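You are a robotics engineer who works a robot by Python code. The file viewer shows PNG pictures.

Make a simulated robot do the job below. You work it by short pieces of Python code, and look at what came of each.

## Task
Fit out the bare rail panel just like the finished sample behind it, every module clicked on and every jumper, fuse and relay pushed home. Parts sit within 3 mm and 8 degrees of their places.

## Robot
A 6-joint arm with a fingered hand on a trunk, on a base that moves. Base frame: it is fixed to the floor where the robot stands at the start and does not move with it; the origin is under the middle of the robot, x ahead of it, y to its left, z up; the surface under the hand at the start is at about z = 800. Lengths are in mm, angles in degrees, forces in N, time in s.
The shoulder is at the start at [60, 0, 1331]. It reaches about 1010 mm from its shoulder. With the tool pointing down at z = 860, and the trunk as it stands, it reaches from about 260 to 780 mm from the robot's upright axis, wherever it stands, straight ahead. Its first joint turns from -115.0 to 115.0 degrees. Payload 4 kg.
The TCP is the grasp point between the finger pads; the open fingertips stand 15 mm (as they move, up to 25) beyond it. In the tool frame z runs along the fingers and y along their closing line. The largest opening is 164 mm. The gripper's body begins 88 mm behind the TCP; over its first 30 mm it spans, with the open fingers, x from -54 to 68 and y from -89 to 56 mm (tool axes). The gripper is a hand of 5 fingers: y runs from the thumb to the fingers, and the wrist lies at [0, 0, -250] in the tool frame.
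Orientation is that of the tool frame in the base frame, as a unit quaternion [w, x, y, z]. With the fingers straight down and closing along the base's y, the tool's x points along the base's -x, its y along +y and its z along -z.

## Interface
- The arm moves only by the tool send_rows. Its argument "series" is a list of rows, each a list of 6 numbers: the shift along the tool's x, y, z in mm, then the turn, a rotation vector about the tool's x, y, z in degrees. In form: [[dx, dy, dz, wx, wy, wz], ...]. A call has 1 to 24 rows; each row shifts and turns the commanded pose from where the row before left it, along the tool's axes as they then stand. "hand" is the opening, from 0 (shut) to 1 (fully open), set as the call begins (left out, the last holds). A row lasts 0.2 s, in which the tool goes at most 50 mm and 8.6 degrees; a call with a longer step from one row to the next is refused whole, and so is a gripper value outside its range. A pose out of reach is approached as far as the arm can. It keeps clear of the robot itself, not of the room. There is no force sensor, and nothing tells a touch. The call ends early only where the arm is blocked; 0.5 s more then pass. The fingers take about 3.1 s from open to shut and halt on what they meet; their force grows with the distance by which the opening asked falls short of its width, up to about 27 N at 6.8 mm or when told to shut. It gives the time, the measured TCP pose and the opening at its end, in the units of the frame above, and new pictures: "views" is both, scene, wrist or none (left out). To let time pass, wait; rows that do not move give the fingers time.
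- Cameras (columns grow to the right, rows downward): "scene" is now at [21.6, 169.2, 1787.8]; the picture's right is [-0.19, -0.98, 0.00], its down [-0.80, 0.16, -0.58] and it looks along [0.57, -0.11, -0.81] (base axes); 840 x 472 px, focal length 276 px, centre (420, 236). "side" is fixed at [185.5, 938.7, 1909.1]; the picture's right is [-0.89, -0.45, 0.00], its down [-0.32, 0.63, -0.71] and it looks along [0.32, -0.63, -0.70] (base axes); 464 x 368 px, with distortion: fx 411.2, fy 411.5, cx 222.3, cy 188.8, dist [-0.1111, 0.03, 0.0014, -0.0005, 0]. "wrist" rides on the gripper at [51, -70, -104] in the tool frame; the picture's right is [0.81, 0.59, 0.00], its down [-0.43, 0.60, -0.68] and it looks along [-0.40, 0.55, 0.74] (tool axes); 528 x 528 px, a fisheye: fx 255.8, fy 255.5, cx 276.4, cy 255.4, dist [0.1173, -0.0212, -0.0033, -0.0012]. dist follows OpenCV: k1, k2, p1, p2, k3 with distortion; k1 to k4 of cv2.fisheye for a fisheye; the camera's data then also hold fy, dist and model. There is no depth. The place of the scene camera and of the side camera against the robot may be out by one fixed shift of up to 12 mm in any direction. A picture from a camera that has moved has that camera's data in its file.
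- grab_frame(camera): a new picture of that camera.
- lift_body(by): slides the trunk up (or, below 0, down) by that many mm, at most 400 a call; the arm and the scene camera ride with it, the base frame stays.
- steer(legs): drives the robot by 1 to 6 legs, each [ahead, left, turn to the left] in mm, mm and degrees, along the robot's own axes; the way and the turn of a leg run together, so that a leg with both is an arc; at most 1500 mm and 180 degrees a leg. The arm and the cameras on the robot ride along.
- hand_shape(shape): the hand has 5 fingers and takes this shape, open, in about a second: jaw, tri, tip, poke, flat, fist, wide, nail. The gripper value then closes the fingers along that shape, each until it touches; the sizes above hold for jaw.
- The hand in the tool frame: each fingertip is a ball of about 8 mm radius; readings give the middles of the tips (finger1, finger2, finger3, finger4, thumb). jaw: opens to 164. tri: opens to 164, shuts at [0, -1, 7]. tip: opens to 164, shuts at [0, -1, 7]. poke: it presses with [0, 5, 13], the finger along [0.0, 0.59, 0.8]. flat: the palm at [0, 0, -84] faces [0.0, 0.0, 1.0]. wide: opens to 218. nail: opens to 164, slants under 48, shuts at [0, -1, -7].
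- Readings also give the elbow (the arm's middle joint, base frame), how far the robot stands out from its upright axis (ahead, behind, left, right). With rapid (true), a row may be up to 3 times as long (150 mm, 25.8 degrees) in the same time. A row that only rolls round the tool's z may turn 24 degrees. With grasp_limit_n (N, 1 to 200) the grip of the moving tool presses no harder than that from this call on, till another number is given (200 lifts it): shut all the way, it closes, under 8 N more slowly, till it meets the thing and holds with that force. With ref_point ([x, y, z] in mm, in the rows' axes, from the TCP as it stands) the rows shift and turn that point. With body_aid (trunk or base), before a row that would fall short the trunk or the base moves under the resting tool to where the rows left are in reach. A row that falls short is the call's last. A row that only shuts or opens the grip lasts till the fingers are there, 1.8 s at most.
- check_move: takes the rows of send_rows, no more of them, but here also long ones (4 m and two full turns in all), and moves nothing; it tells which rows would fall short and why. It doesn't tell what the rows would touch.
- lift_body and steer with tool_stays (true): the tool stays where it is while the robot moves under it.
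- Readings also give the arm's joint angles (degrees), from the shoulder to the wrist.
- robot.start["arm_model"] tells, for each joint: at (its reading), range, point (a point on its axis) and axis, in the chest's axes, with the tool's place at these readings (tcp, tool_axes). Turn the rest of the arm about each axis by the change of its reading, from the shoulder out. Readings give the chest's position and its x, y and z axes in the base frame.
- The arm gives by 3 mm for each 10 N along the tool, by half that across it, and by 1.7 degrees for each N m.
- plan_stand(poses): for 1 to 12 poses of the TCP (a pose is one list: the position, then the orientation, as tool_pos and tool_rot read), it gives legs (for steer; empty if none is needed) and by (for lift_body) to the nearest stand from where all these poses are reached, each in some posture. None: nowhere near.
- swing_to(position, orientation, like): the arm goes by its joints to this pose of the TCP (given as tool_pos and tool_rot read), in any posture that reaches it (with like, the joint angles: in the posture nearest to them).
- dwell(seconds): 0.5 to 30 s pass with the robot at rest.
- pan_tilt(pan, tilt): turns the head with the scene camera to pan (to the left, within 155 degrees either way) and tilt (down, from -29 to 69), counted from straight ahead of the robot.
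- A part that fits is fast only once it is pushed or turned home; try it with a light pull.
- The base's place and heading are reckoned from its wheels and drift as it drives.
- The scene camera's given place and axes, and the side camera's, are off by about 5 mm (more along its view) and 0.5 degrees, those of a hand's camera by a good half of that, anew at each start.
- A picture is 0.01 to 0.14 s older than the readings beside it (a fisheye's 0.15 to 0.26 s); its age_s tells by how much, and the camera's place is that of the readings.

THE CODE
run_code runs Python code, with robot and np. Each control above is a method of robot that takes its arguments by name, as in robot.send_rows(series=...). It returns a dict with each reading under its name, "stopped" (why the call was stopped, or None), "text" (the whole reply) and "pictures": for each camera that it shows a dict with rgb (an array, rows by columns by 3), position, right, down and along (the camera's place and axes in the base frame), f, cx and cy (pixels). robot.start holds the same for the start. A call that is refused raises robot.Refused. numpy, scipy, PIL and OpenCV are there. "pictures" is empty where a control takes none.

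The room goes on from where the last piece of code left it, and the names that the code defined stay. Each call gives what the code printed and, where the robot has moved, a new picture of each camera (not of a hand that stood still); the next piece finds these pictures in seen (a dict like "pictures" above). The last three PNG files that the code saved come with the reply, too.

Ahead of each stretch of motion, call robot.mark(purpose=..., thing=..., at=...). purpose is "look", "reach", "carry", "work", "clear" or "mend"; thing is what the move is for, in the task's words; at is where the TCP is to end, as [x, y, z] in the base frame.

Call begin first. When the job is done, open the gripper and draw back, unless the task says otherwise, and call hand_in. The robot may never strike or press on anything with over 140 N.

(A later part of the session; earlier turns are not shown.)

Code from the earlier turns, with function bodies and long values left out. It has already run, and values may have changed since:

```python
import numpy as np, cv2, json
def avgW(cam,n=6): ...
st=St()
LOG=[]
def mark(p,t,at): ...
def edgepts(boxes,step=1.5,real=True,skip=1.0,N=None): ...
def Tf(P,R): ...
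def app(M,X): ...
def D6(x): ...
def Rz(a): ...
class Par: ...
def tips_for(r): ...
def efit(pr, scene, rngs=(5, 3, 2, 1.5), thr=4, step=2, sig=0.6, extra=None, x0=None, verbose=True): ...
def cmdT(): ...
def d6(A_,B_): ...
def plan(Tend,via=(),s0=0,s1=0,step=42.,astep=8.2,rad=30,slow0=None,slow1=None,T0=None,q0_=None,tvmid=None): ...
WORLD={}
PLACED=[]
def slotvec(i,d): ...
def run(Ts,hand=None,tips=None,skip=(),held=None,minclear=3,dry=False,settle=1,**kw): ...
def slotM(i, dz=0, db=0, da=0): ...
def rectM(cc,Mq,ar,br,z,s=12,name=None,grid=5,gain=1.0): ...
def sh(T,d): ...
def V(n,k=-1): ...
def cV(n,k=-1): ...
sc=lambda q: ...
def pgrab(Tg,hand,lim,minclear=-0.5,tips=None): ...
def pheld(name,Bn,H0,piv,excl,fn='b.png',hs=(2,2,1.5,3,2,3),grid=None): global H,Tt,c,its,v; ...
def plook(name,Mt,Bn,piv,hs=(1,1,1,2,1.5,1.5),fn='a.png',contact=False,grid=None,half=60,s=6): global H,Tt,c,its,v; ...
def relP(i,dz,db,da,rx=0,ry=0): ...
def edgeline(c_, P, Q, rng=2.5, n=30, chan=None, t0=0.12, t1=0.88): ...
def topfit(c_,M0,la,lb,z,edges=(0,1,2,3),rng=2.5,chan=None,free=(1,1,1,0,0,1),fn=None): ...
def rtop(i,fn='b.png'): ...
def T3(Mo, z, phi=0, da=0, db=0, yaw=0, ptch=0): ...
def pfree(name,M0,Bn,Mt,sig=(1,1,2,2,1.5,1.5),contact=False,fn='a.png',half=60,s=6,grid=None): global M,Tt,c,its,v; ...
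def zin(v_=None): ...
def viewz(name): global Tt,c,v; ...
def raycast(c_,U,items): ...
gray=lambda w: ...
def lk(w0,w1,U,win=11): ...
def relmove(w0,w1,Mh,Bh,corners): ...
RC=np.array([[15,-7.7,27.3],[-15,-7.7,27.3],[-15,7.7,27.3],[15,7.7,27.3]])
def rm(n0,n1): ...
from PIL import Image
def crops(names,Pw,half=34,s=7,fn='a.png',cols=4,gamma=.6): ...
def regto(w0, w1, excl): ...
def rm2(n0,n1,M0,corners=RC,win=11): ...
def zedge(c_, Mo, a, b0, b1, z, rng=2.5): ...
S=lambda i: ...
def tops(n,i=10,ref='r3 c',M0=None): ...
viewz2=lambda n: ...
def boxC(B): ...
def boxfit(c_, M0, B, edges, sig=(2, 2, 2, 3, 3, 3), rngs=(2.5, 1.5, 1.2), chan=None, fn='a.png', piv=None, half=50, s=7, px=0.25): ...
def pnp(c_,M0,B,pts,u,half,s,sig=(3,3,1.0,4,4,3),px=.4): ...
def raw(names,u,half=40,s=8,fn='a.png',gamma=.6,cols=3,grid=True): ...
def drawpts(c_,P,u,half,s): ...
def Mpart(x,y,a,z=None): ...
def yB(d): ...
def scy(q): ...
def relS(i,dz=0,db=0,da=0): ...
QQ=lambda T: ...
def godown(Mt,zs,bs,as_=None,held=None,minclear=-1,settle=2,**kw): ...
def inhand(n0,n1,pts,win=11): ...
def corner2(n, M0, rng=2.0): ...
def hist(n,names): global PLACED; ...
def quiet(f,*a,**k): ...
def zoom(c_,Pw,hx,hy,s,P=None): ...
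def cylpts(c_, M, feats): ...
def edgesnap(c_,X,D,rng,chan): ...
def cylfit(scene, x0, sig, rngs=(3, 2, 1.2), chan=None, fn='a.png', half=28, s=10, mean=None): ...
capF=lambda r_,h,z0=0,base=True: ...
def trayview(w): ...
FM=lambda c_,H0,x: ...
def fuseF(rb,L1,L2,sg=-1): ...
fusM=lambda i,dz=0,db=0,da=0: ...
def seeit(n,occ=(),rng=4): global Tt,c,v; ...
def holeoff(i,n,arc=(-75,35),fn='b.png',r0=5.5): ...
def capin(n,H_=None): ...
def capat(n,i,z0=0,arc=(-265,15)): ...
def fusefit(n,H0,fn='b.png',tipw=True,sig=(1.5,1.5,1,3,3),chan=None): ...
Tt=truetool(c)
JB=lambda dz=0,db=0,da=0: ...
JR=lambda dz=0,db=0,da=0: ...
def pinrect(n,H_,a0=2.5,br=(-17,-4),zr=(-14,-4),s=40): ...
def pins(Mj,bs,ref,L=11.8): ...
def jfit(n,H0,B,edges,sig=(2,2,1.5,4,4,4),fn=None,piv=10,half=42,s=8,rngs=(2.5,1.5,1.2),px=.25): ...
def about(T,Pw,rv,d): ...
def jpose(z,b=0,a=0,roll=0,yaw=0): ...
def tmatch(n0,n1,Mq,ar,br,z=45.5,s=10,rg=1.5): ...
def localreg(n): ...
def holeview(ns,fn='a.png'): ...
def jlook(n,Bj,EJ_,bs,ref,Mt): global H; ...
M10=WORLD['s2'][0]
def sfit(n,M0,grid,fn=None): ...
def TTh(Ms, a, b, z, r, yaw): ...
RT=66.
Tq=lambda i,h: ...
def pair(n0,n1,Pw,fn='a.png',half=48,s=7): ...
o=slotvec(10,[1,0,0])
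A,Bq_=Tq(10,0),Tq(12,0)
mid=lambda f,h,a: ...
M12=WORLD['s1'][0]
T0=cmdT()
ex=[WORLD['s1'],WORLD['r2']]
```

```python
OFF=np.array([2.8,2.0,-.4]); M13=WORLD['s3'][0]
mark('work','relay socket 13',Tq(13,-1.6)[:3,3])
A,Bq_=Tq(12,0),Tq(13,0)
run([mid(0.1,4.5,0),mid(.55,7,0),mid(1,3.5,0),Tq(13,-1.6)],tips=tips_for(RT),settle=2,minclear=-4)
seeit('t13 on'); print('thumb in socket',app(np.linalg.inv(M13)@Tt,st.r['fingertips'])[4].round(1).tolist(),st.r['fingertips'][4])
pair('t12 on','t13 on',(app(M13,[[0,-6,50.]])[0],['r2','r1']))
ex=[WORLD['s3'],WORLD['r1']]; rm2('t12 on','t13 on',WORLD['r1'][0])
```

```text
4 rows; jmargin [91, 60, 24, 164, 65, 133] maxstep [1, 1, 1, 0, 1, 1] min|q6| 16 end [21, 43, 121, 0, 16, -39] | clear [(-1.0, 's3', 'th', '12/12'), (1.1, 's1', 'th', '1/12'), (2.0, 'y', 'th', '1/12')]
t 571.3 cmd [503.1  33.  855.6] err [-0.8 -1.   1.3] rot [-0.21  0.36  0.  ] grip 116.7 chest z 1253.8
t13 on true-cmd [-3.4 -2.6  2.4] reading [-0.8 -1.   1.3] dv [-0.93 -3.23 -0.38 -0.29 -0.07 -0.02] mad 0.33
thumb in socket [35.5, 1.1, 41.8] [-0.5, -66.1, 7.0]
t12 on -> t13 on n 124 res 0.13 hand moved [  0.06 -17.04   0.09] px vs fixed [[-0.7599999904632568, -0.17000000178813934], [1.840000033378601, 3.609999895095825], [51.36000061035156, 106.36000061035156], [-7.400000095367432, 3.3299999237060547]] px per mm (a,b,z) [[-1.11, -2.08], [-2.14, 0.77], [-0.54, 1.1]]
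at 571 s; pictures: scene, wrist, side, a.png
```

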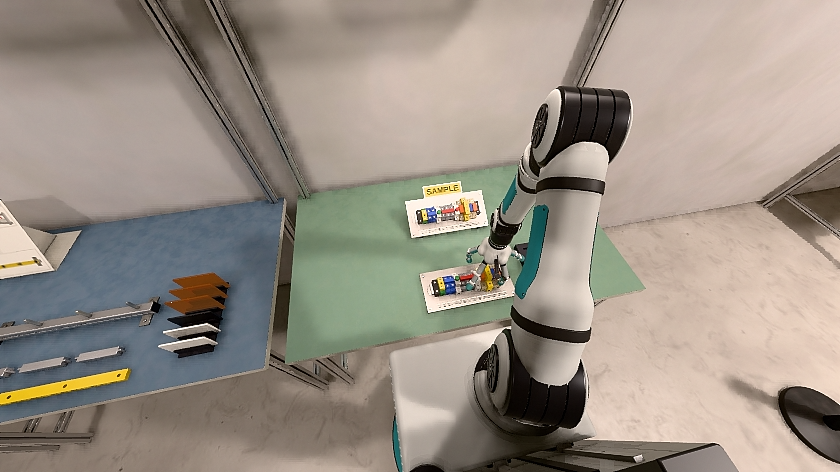

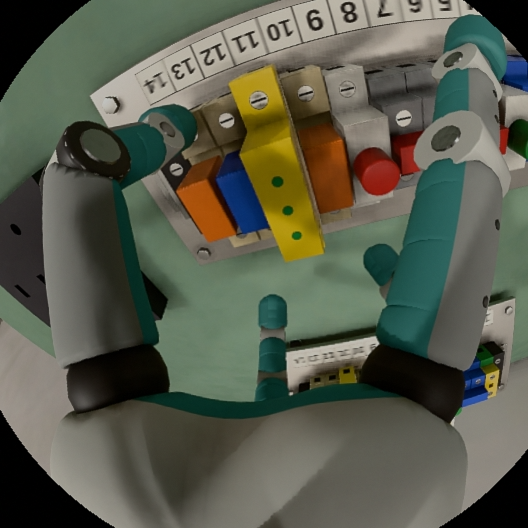

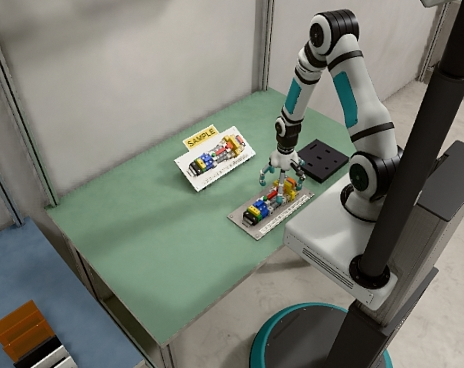

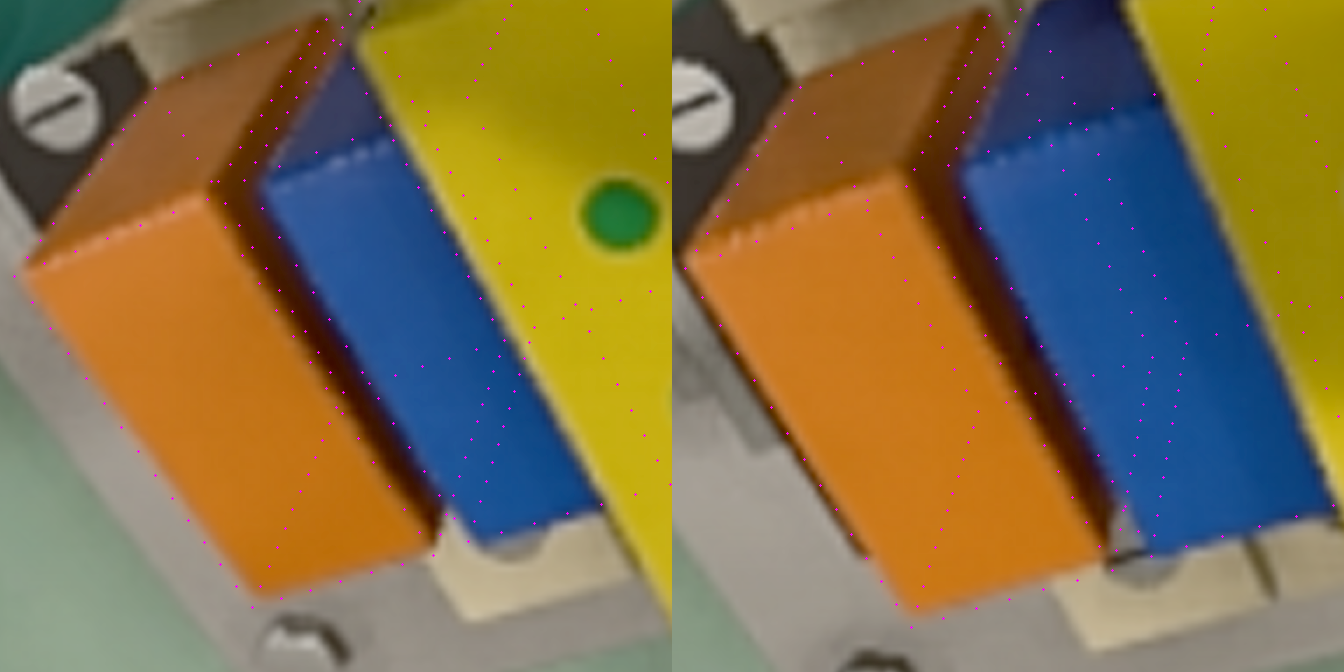

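```python
Te=sh(cmdT(),[0,62,150]); mark('clear','rail panel',Te[:3,3])
Ts=plan(Te,via=[st.P+[-3,0,70]],step=40,slow0=12,slow1=15)
run(Ts[:3],tips=tips_for(RT),settle=0,minclear=-2)
run(Ts[3:],hand=1.0,tips=tips_for(88),settle=4,minclear=4)
seeit('final')
A=np.asarray(V('final')['rgb']); Image.fromarray(np.clip(A,0,255).astype(np.uint8)).resize((1320,1320),Image.BICUBIC).save('a.png')
```

```text
3 rows; jmargin [91, 48, 21, 164, 57, 133] maxstep [1, 6, 2, 1, 4, 1] min|q6| 16 end [20, 30, 126, 0, 24, -38] | clear [(4.1, 's3', 'th', '1/9'), (6.7, 's1', 'th', '1/9'), (9.4, 'r1', 'th', '1/9')]
t 572.5 cmd [500.7  42.2 934.7] err [ 0.3 -0.   0.4] rot [-0.    0.   -0.16] grip 116.9 chest z 1253.6
3 rows; jmargin [95, 36, 18, 164, 49, 137] maxstep [3, 5, 1, 0, 3, 3] min|q6| 24 end [12, 18, 129, 0, 32, -31] | clear [(58.5, 'y', 'th', '1/9'), (73.8, 'r2', 'th', '1/9'), (74.0, 'r1', 'th', '1/9')]
t 573.9 cmd [ 503.1   95.  1005.6] err [-1.1 -0.5 -0.1] rot [-0.    0.   -0.16] grip 163.8 chest z 1253.7
final true-cmd [-2.3 -0.8  2.8] reading [-1.1 -0.5 -0.1] dv [ 0.53 -2.   -2.21  0.07 -0.42 -0.1 ] mad 0.25
at 574 s; pictures: scene, wrist, side, a.png
```

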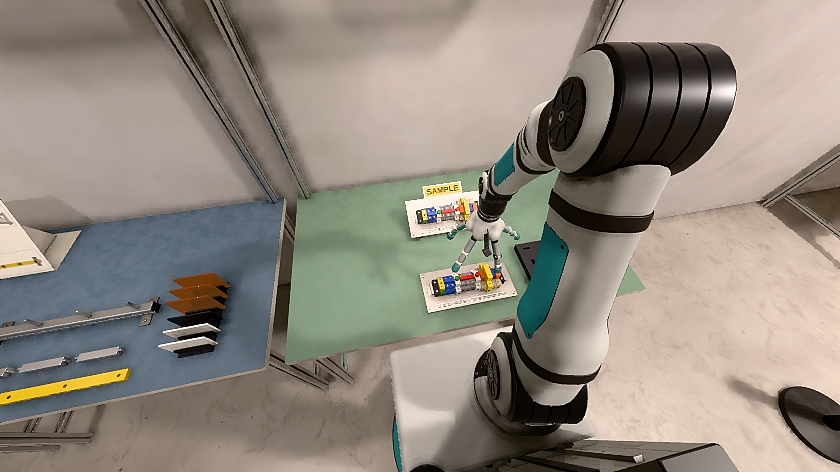

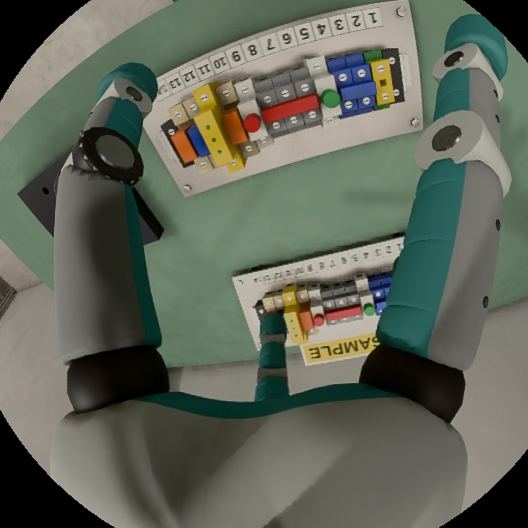

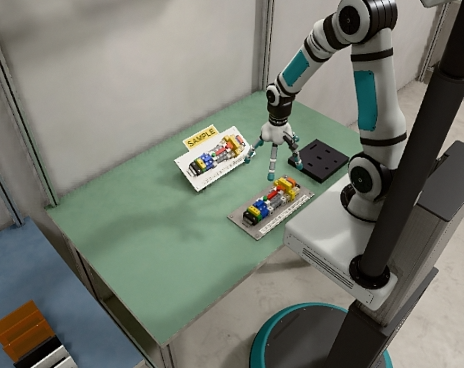

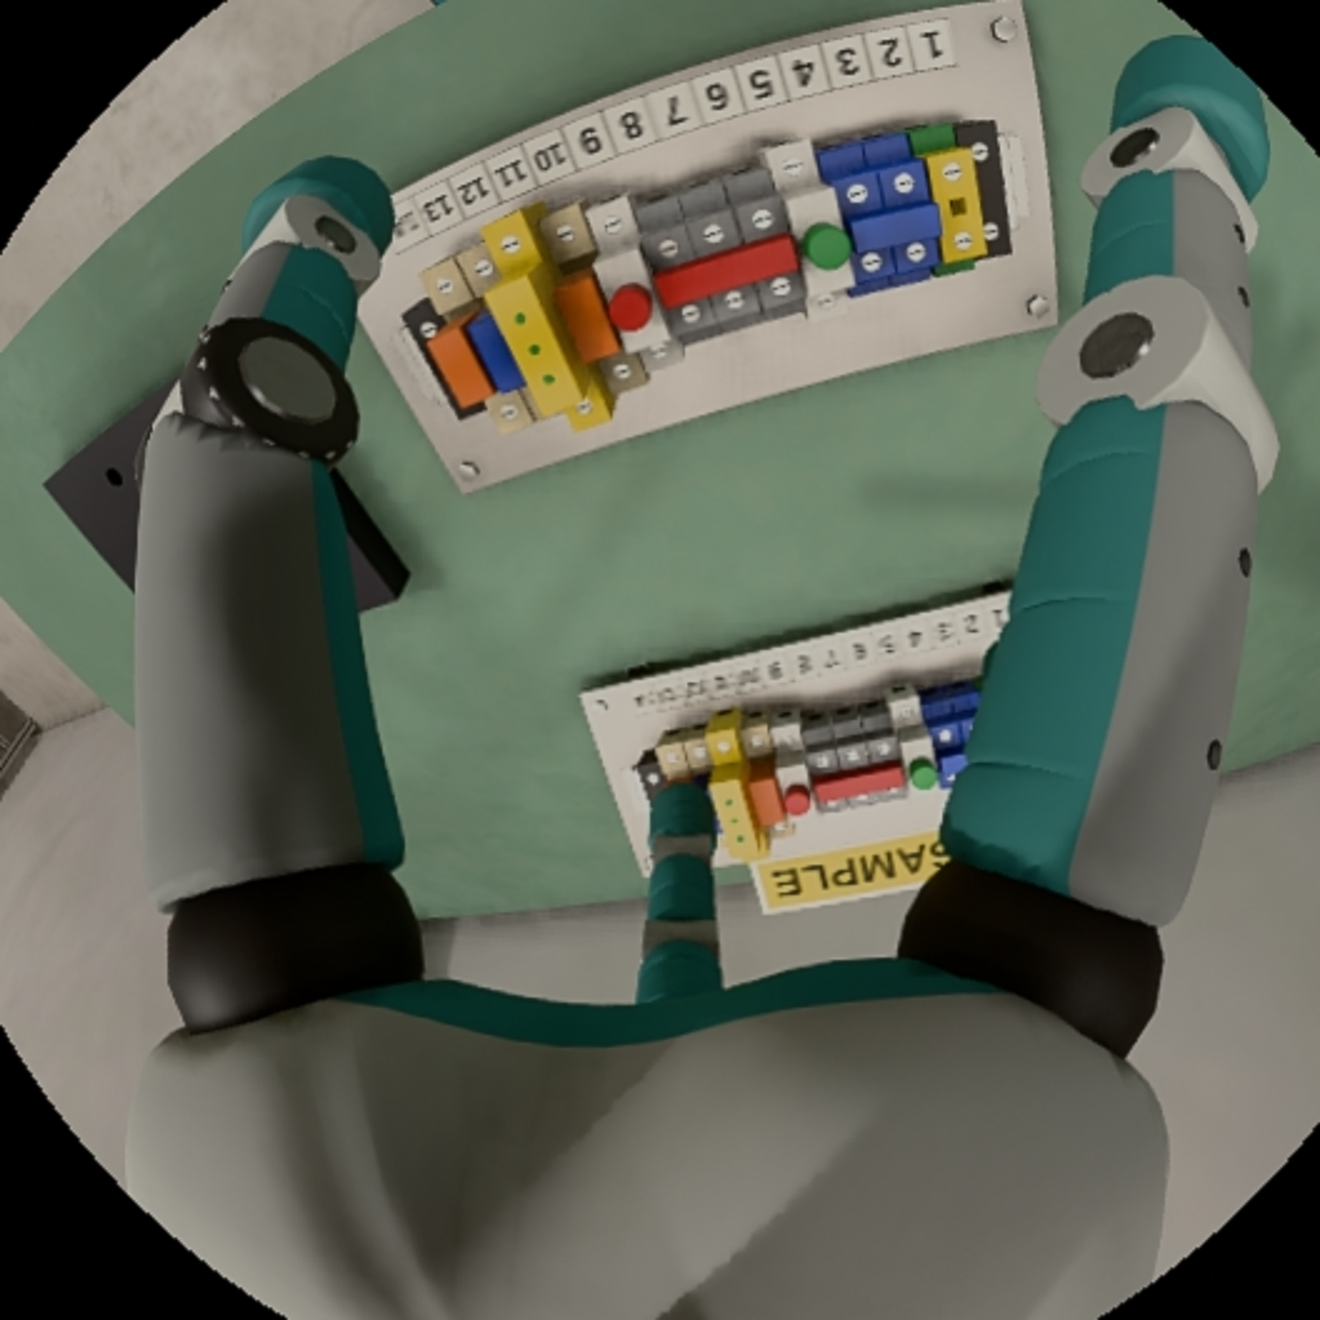

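```python
def strip(n,Mq,z=50):
    im=rectM(cV(n),Mq,(-55,55),(-140,140),z,5,grid=0); im=(255*np.clip(im/255.,0,1)**.75).astype(np.uint8).copy()
    for i in range(1,15): cv2.putText(im,str(i),(int((140+(i-7.5)*18)*5)-10,20),0,.7,(255,0,255),2)
    return im
Msamp=S(7.5)@Tf([0,0,-2.4],Rz(180))
# pick the stored wrist picture that shows the sample's right end best
Image.fromarray(np.vstack([strip('final',slotM(7.5)),strip('final',Msamp)])).save('a.png')
ov=[]
for n in('jr lifted','jb lifted','fg lifted','r1 low','r1 in'):
    pass
sc=avgW('scene',6); sd=avgW('side',6)
Image.fromarray(np.clip(np.asarray(sd['rgb']),0,255).astype(np.uint8)[115:250,170:360]).resize((1330,945),Image.BICUBIC).save('b.png')
cc=cV('final'); slots={'k1':1,'pe':2,'b1':3,'b2':4,'w2':5,'g2':6,'g1':7,'g3':8,'w1':9,'s2':10,'y':11,'s1':12,'s3':13,'k2':14}
nom={k:slotM(i) for k,i in slots.items()}; nom.update(r3=slotM(10,dz=29.2),r2=slotM(12,dz=29.2),r1=slotM(13,dz=29.2),fr=slotM(9,dz=53),fg=slotM(5,dz=53),jb=slotM(3.5,dz=45.5),jr=slotM(7,dz=45.5))
for k in nom:
    M0,Bk=WORLD[k]; d0=d6(nom[k],M0); 
    if abs(d0[5])>90: d0=d6(nom[k],M0@Tf([0,0,0],Rz(180)))
    if k[0]=='f':
        x=cylfit(lambda x:[(cc,nom[k]@Tf([x[0],x[1],0],np.eye(3)),capF(7.17,13.64,base=False))],[0,0],[2,2],fn=None); print(k,'now',x.round(1)); continue
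    oc=[(p[2],p[3]) for p in PLACED if p[0]!=k]; pr=Par(); pr.add('h',np.zeros(6),(1.5,1.5,.7,1,1,2))
    q=efit(pr,lambda q:[(cc,[(M0@D6(q['h']),Bk)],oc)],(2,1.5),thr=2.0,step=1.5,verbose=False)
    print(k,'as placed',d0.round(1),'now',(d0+q['h']).round(1),'n',q['_n'])
```

```text
k1 as placed [ 0.  -0.1 -0.3  0.   0.   0. ] now [ 0.1 -0.5 -0.1 -0.1  0.   0. ] n 46
pe as placed [0.  0.4 0.2 0.  0.  0. ] now [-0.   0.3  0.2  0.6  0.1  0.7] n 91
b1 as placed [-0.   1.2  0.   0.   0.   0. ] now [-0.1  1.3  0.5 -0.3  0.7 -0.3] n 75
b2 as placed [-0.   0.6  0.   0.   0.   0. ] now [0.2 1.2 0.4 0.1 0.7 0. ] n 57
w2 as placed [ 0.  -0.1  0.   0.   0.   0. ] now [ 0.1  0.2 -0.2  0.3 -0.4  0.9] n 91
g2 as placed [0.  0.2 0.  0.  0.  0. ] now [-0.3 -0.   0.1 -1.2  0.3 -1. ] n 111
g1 as placed [0.  0.7 0.  0.  0.  0. ] now [-0.1  0.5  0.2 -0.4  0.4  0.6] n 73
g3 as placed [0. 0. 0. 0. 0. 0.] now [-0.   0.3  0.1 -0.2  0.3  0.4] n 67
w1 as placed [-0.  -0.2  0.   0.   0.   0. ] now [ 0.3 -0.1 -0.  -0.3 -0.8 -0.3] n 100
s2 as placed [-0.4  0.1 -1.1  0.   0.   0. ] now [-0.3 -0.  -1.3  0.1 -0.1  0.6] n 63
y as placed [-0.   0.1  0.5  0.   0.   0. ] now [ 0.3 -0.6  0.6 -0.8 -0.4 -0.1] n 195
s1 as placed [-0.1  0.1 -1.   0.   0.   0. ] now [-0.6 -0.1 -1.1 -0.1  0.1  0.1] n 39
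s3 as placed [-0.4  1.1 -1.   0.   0.   0. ] now [-0.2  0.7 -1.2 -0.8 -0.1 -0.2] n 79
k2 as placed [0.  0.7 0.  0.  0.  0. ] now [-0.2  0.4 -0.1  0.1 -0.2  0.2] n 40
r3 as placed [-0.5  0.6 -0.1  0.   0.   0. ] now [-0.6  0.2 -0.5 -0.1 -0.4 -0.3] n 83
r2 as placed [-0.1  0.8  0.   0.   0.   0. ] now [-0.6  0.6  0.1  0.1  0.   0.1] n 35
r1 as placed [-0.4  1.1  0.   0.   0.   0. ] now [ 0.3  1.   0.1  0.6 -0.3  0.3] n 63
fit [ 1.45 -1.36] res px 0.89
fr now [ 1.4 -1.4]
fit [-0.22 -0.39] res px 0.18
fg now [-0.2 -0.4]
jb as placed [-0.4  0.9  0.   0.   0.  -1. ] now [-0.6  0.2 -0.1  0.  -0.7 -0.8] n 89
jr as placed [ 0. -0.  0.  0.  0.  0.] now [-0.   0.  -0.1  0.  -0.1 -0.1] n 109
at 574 s; pictures: a.png, b.png
```

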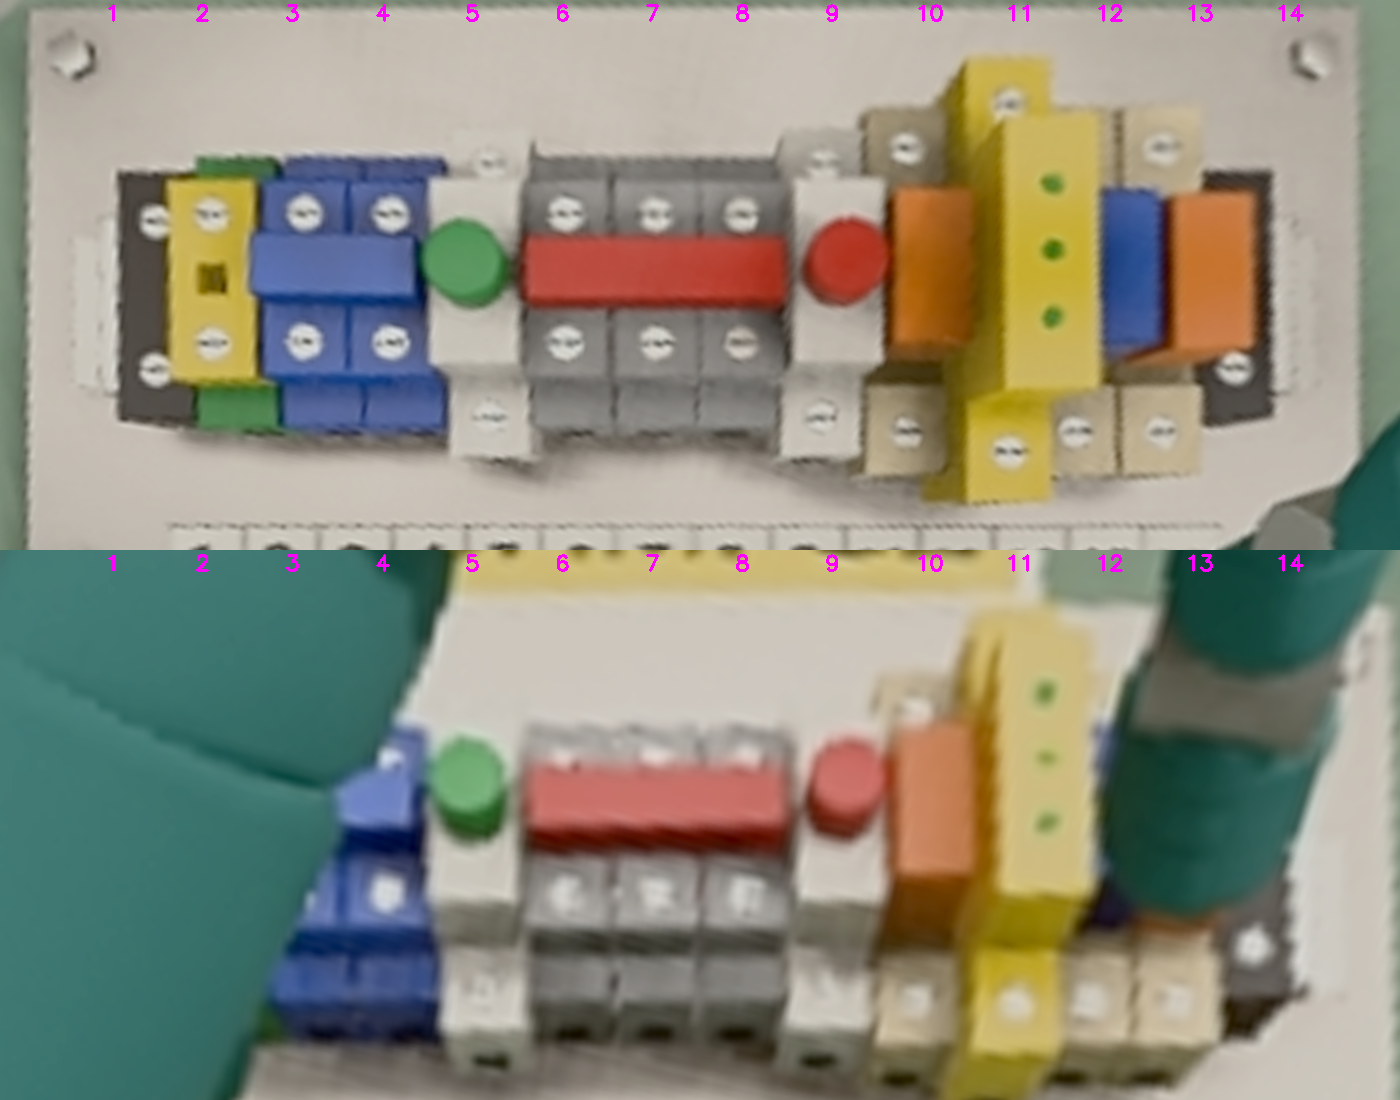

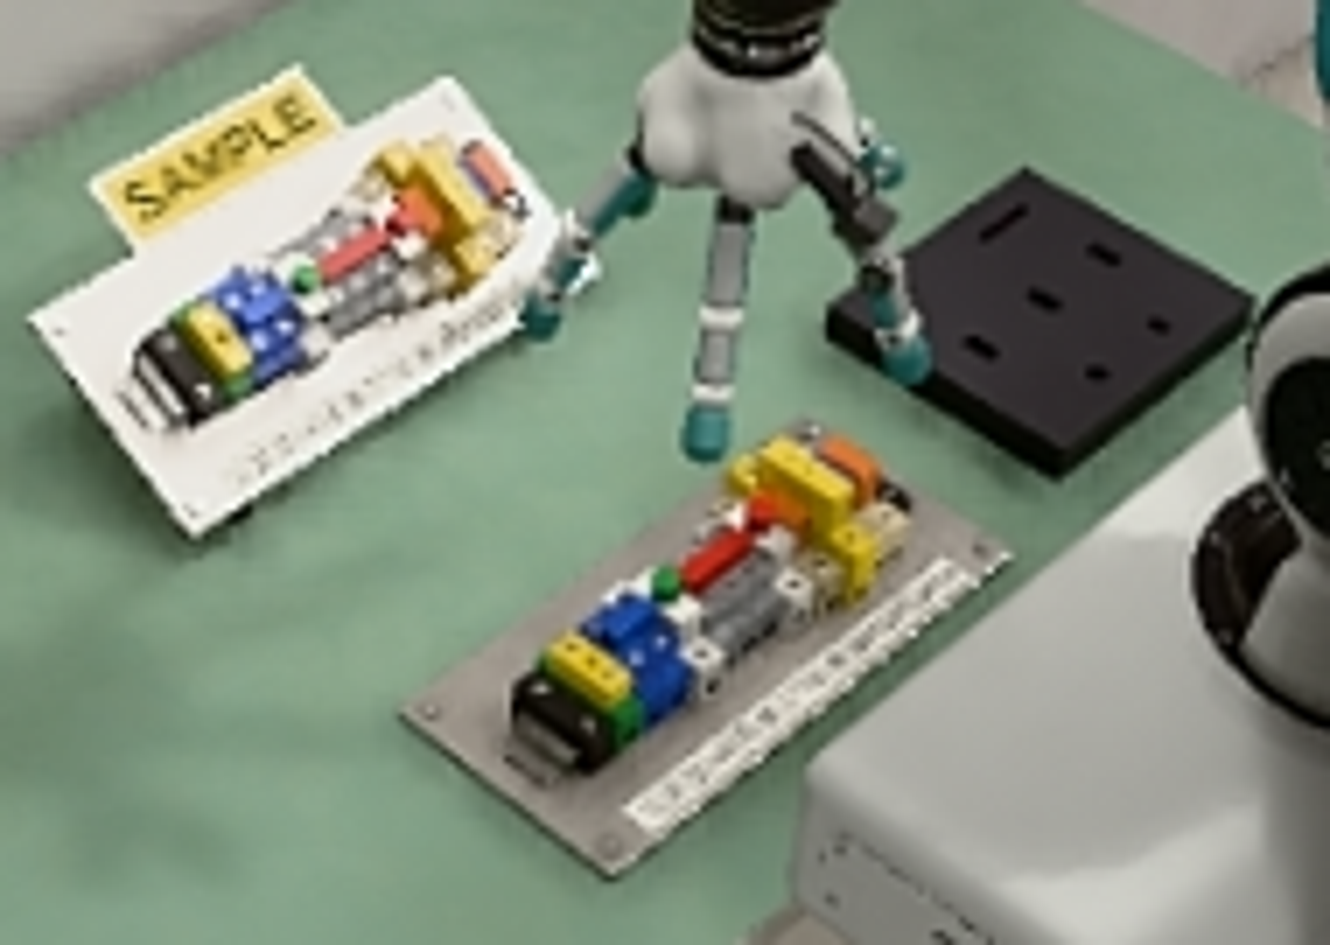

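```python
for n in('t10 before','t12 on','t13 on'):
    cc=cV(n); x=cylfit(lambda x:[(cc,nom['fr']@Tf([x[0],x[1],x[2]],np.eye(3)),capF(7.17,13.64,base=False))],[0,0,0],[1,1,.5],rngs=(2,1.5,1.2),fn='a.png')
t0=None
for n in('r3 seat 3','r3 home 3','r3 free 3','r3 pinch 5','r3 pull 5','r3 free 4','y hover','r2 seat','r2 home','r2 pull','r2 low 2','r2 seat 2','r2 free 2'):
    w=V(n); print(n,np.round(w['Tc'][:3,3],1),'read-cmd z %.1f'%(w['Tt'][2,3]-w['Tc'][2,3]),w['tips'][4].tolist())
on=False
for P,R,Pr,Rr,r in LOG:
    if abs(P[0]-474)<8 and 35<P[1]<75 and P[2]<900 and 330<r['time']<445: print('%.1f'%r['time'],P.round(1),'dz %.1f'%(Pr[2]-P[2]),r['grip_width'])
```

```text
fit [ 1.05 -0.76  1.68] res px 0.20
fit [0.16 0.12 0.46] res px 0.23
fit [0.39 0.83 0.71] res px 0.24
r3 seat 3 [473.4  57.3 862.9] read-cmd z 0.5 [1.0, -23.4, 5.8]
r3 home 3 [473.9  57.3 857.9] read-cmd z 4.0 [-0.6, -21.4, 6.0]
r3 free 3 [473.9  57.3 859.4] read-cmd z 0.7 [-0.4, -26.9, 6.0]
r3 pinch 5 [473.9  56.1 860.4] read-cmd z 1.2 [-0.3, -24.1, 8.2]
r3 pull 5 [473.9  56.1 863.9] read-cmd z 0.9 [-0.1, -23.0, 6.5]
r3 free 4 [473.1  57.1 858.4] read-cmd z 1.0 [-0.3, -33.5, 6.2]
y hover [933.4 656.2 917.1] read-cmd z 1.1 [0.1, -40.3, 6.3]
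r2 seat [471.9  19.2 864.3] read-cmd z 1.1 [-0.4, -21.1, 6.2]
r2 home [471.9  19.2 858.9] read-cmd z 3.0 [0.3, -20.7, 5.8]
r2 pull [471.9  19.2 865.4] read-cmd z -0.5 [0.7, -23.6, 6.8]
r2 low 2 [473.2  19.  876.1] read-cmd z 0.3 [0.7, -23.6, 6.8]
r2 seat 2 [473.2  18.8 862.1] read-cmd z -0.3 [0.7, -23.6, 6.8]
r2 free 2 [473.2  18.8 859.1] read-cmd z -0.9 [0.2, -29.2, 6.0]
330.9 [471.7  58.9 857.5] dz 6.1 28.3
331.5 [471.7  58.9 863.5] dz 0.0 28.3
333.0 [471.7  58.9 869.5] dz -0.6 27.6
334.2 [471.7  58.9 879.5] dz -0.1 27.6
335.2 [471.7  58.9 870.2] dz -0.0 27.6
336.9 [471.7  58.9 856.2] dz 5.7 28.3
337.5 [471.7  58.9 860.7] dz 2.0 28.5
338.2 [471.7  58.9 860.7] dz 1.1 27.4
339.3 [471.7  58.9 867.7] dz 0.7 28.0
340.2 [471.7  58.9 861.7] dz 0.9 28.8
341.7 [471.7  58.9 861.7] dz 0.4 45.7
342.6 [471.7  58.9 880.7] dz 0.3 46.1
343.9 [473.4  65.9 888.3] dz 0.4 12.8
346.6 [474.8  65.5 864. ] dz 20.2 0.0
348.4 [474.8  65.5 890. ] dz -0.6 0.0
349.5 [474.6  56.7 883. ] dz 0.1 44.1
350.6 [474.6  56.7 864. ] dz -0.7 44.6
352.1 [474.6  56.7 864. ] dz -0.6 27.2
353.0 [474.6  56.7 871. ] dz -1.8 26.9
354.1 [474.6  55.2 892. ] dz -1.1 26.9
355.7 [470.8  57.3 876.2] dz -0.5 27.5
356.6 [472.3  57.4 869.7] dz -0.4 27.5
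357.3 [472.3  57.4 866.7] dz -0.6 27.5
358.0 [472.3  57.4 863.7] dz 0.4 27.6
359.1 [472.3  57.4 858.5] dz 1.3 27.4
360.0 [472.3  57.4 862.7] dz -0.1 27.5
360.7 [472.3  56.6 861.2] dz 0.7 29.7
361.4 [472.3  56.6 861.2] dz 1.0 43.4
362.2 [472.3  56.6 881.2] dz 0.1 45.2
363.3 [474.6  65.8 887.1] dz -0.6 21.5
364.0 [474.6  65.8 887.1] dz -0.7 0.0
365.3 [473.6  66.1 877.1] dz 8.5 0.0
366.1 [474.9  66.1 873.1] dz 12.1 0.0
367.1 [474.9  66.1 888.6] dz -0.2 0.0
368.4 [472.6  56.6 885.7] dz 1.5 45.7
368.8 [472.6  56.6 885.7] dz 0.8 45.7
369.8 [472.6  56.6 863.7] dz -0.7 45.7
371.2 [472.6  56.6 863.7] dz -0.6 32.5
371.6 [472.6  56.6 863.7] dz -0.7 32.5
372.6 [472.6  56.6 867.7] dz -0.3 32.6
375.1 [472.6  56.6 878.2] dz -0.4 30.5
376.4 [471.8  57.9 867.7] dz 0.5 31.0
377.4 [473.4  57.3 862.9] dz 0.5 31.0
379.1 [473.9  57.3 857.9] dz 4.0 28.6
379.8 [473.9  57.3 859.4] dz 0.9 31.1
380.5 [473.9  57.3 859.4] dz 0.7 39.2
381.8 [473.9  56.1 860.4] dz 1.2 30.5
383.0 [473.9  56.1 863.9] dz 0.9 28.8
384.4 [473.1  57.1 856.4] dz 2.7 27.7
385.1 [473.1  57.1 858.4] dz 0.7 29.9
385.8 [473.1  57.1 858.4] dz 1.0 47.5
403.6 [471.4  38.2 893.9] dz 0.5 46.9
404.9 [471.9  38.8 877.4] dz 0.5 47.0
406.0 [471.7  38.  872.1] dz 1.0 46.9
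406.9 [471.7  38.4 867.1] dz 3.2 47.4
407.8 [471.7  38.4 861.6] dz 7.3 49.8
409.2 [471.7  38.4 872.2] dz -1.4 47.8
410.1 [471.7  38.4 870.7] dz 0.4 53.4
at 574 s; pictures: a.png
```

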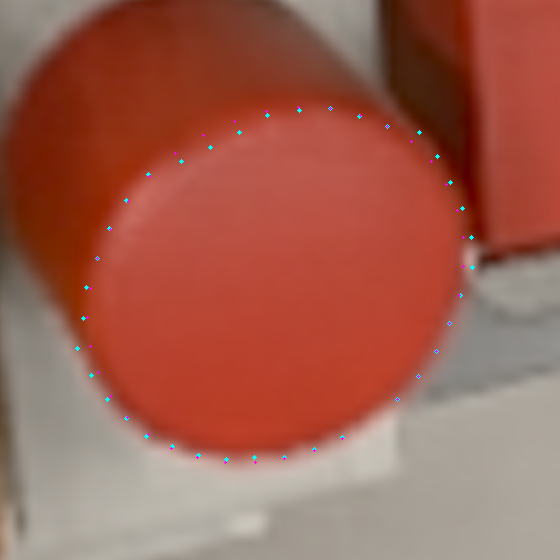

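Request:
hand_in()

```text
Handed in.
```

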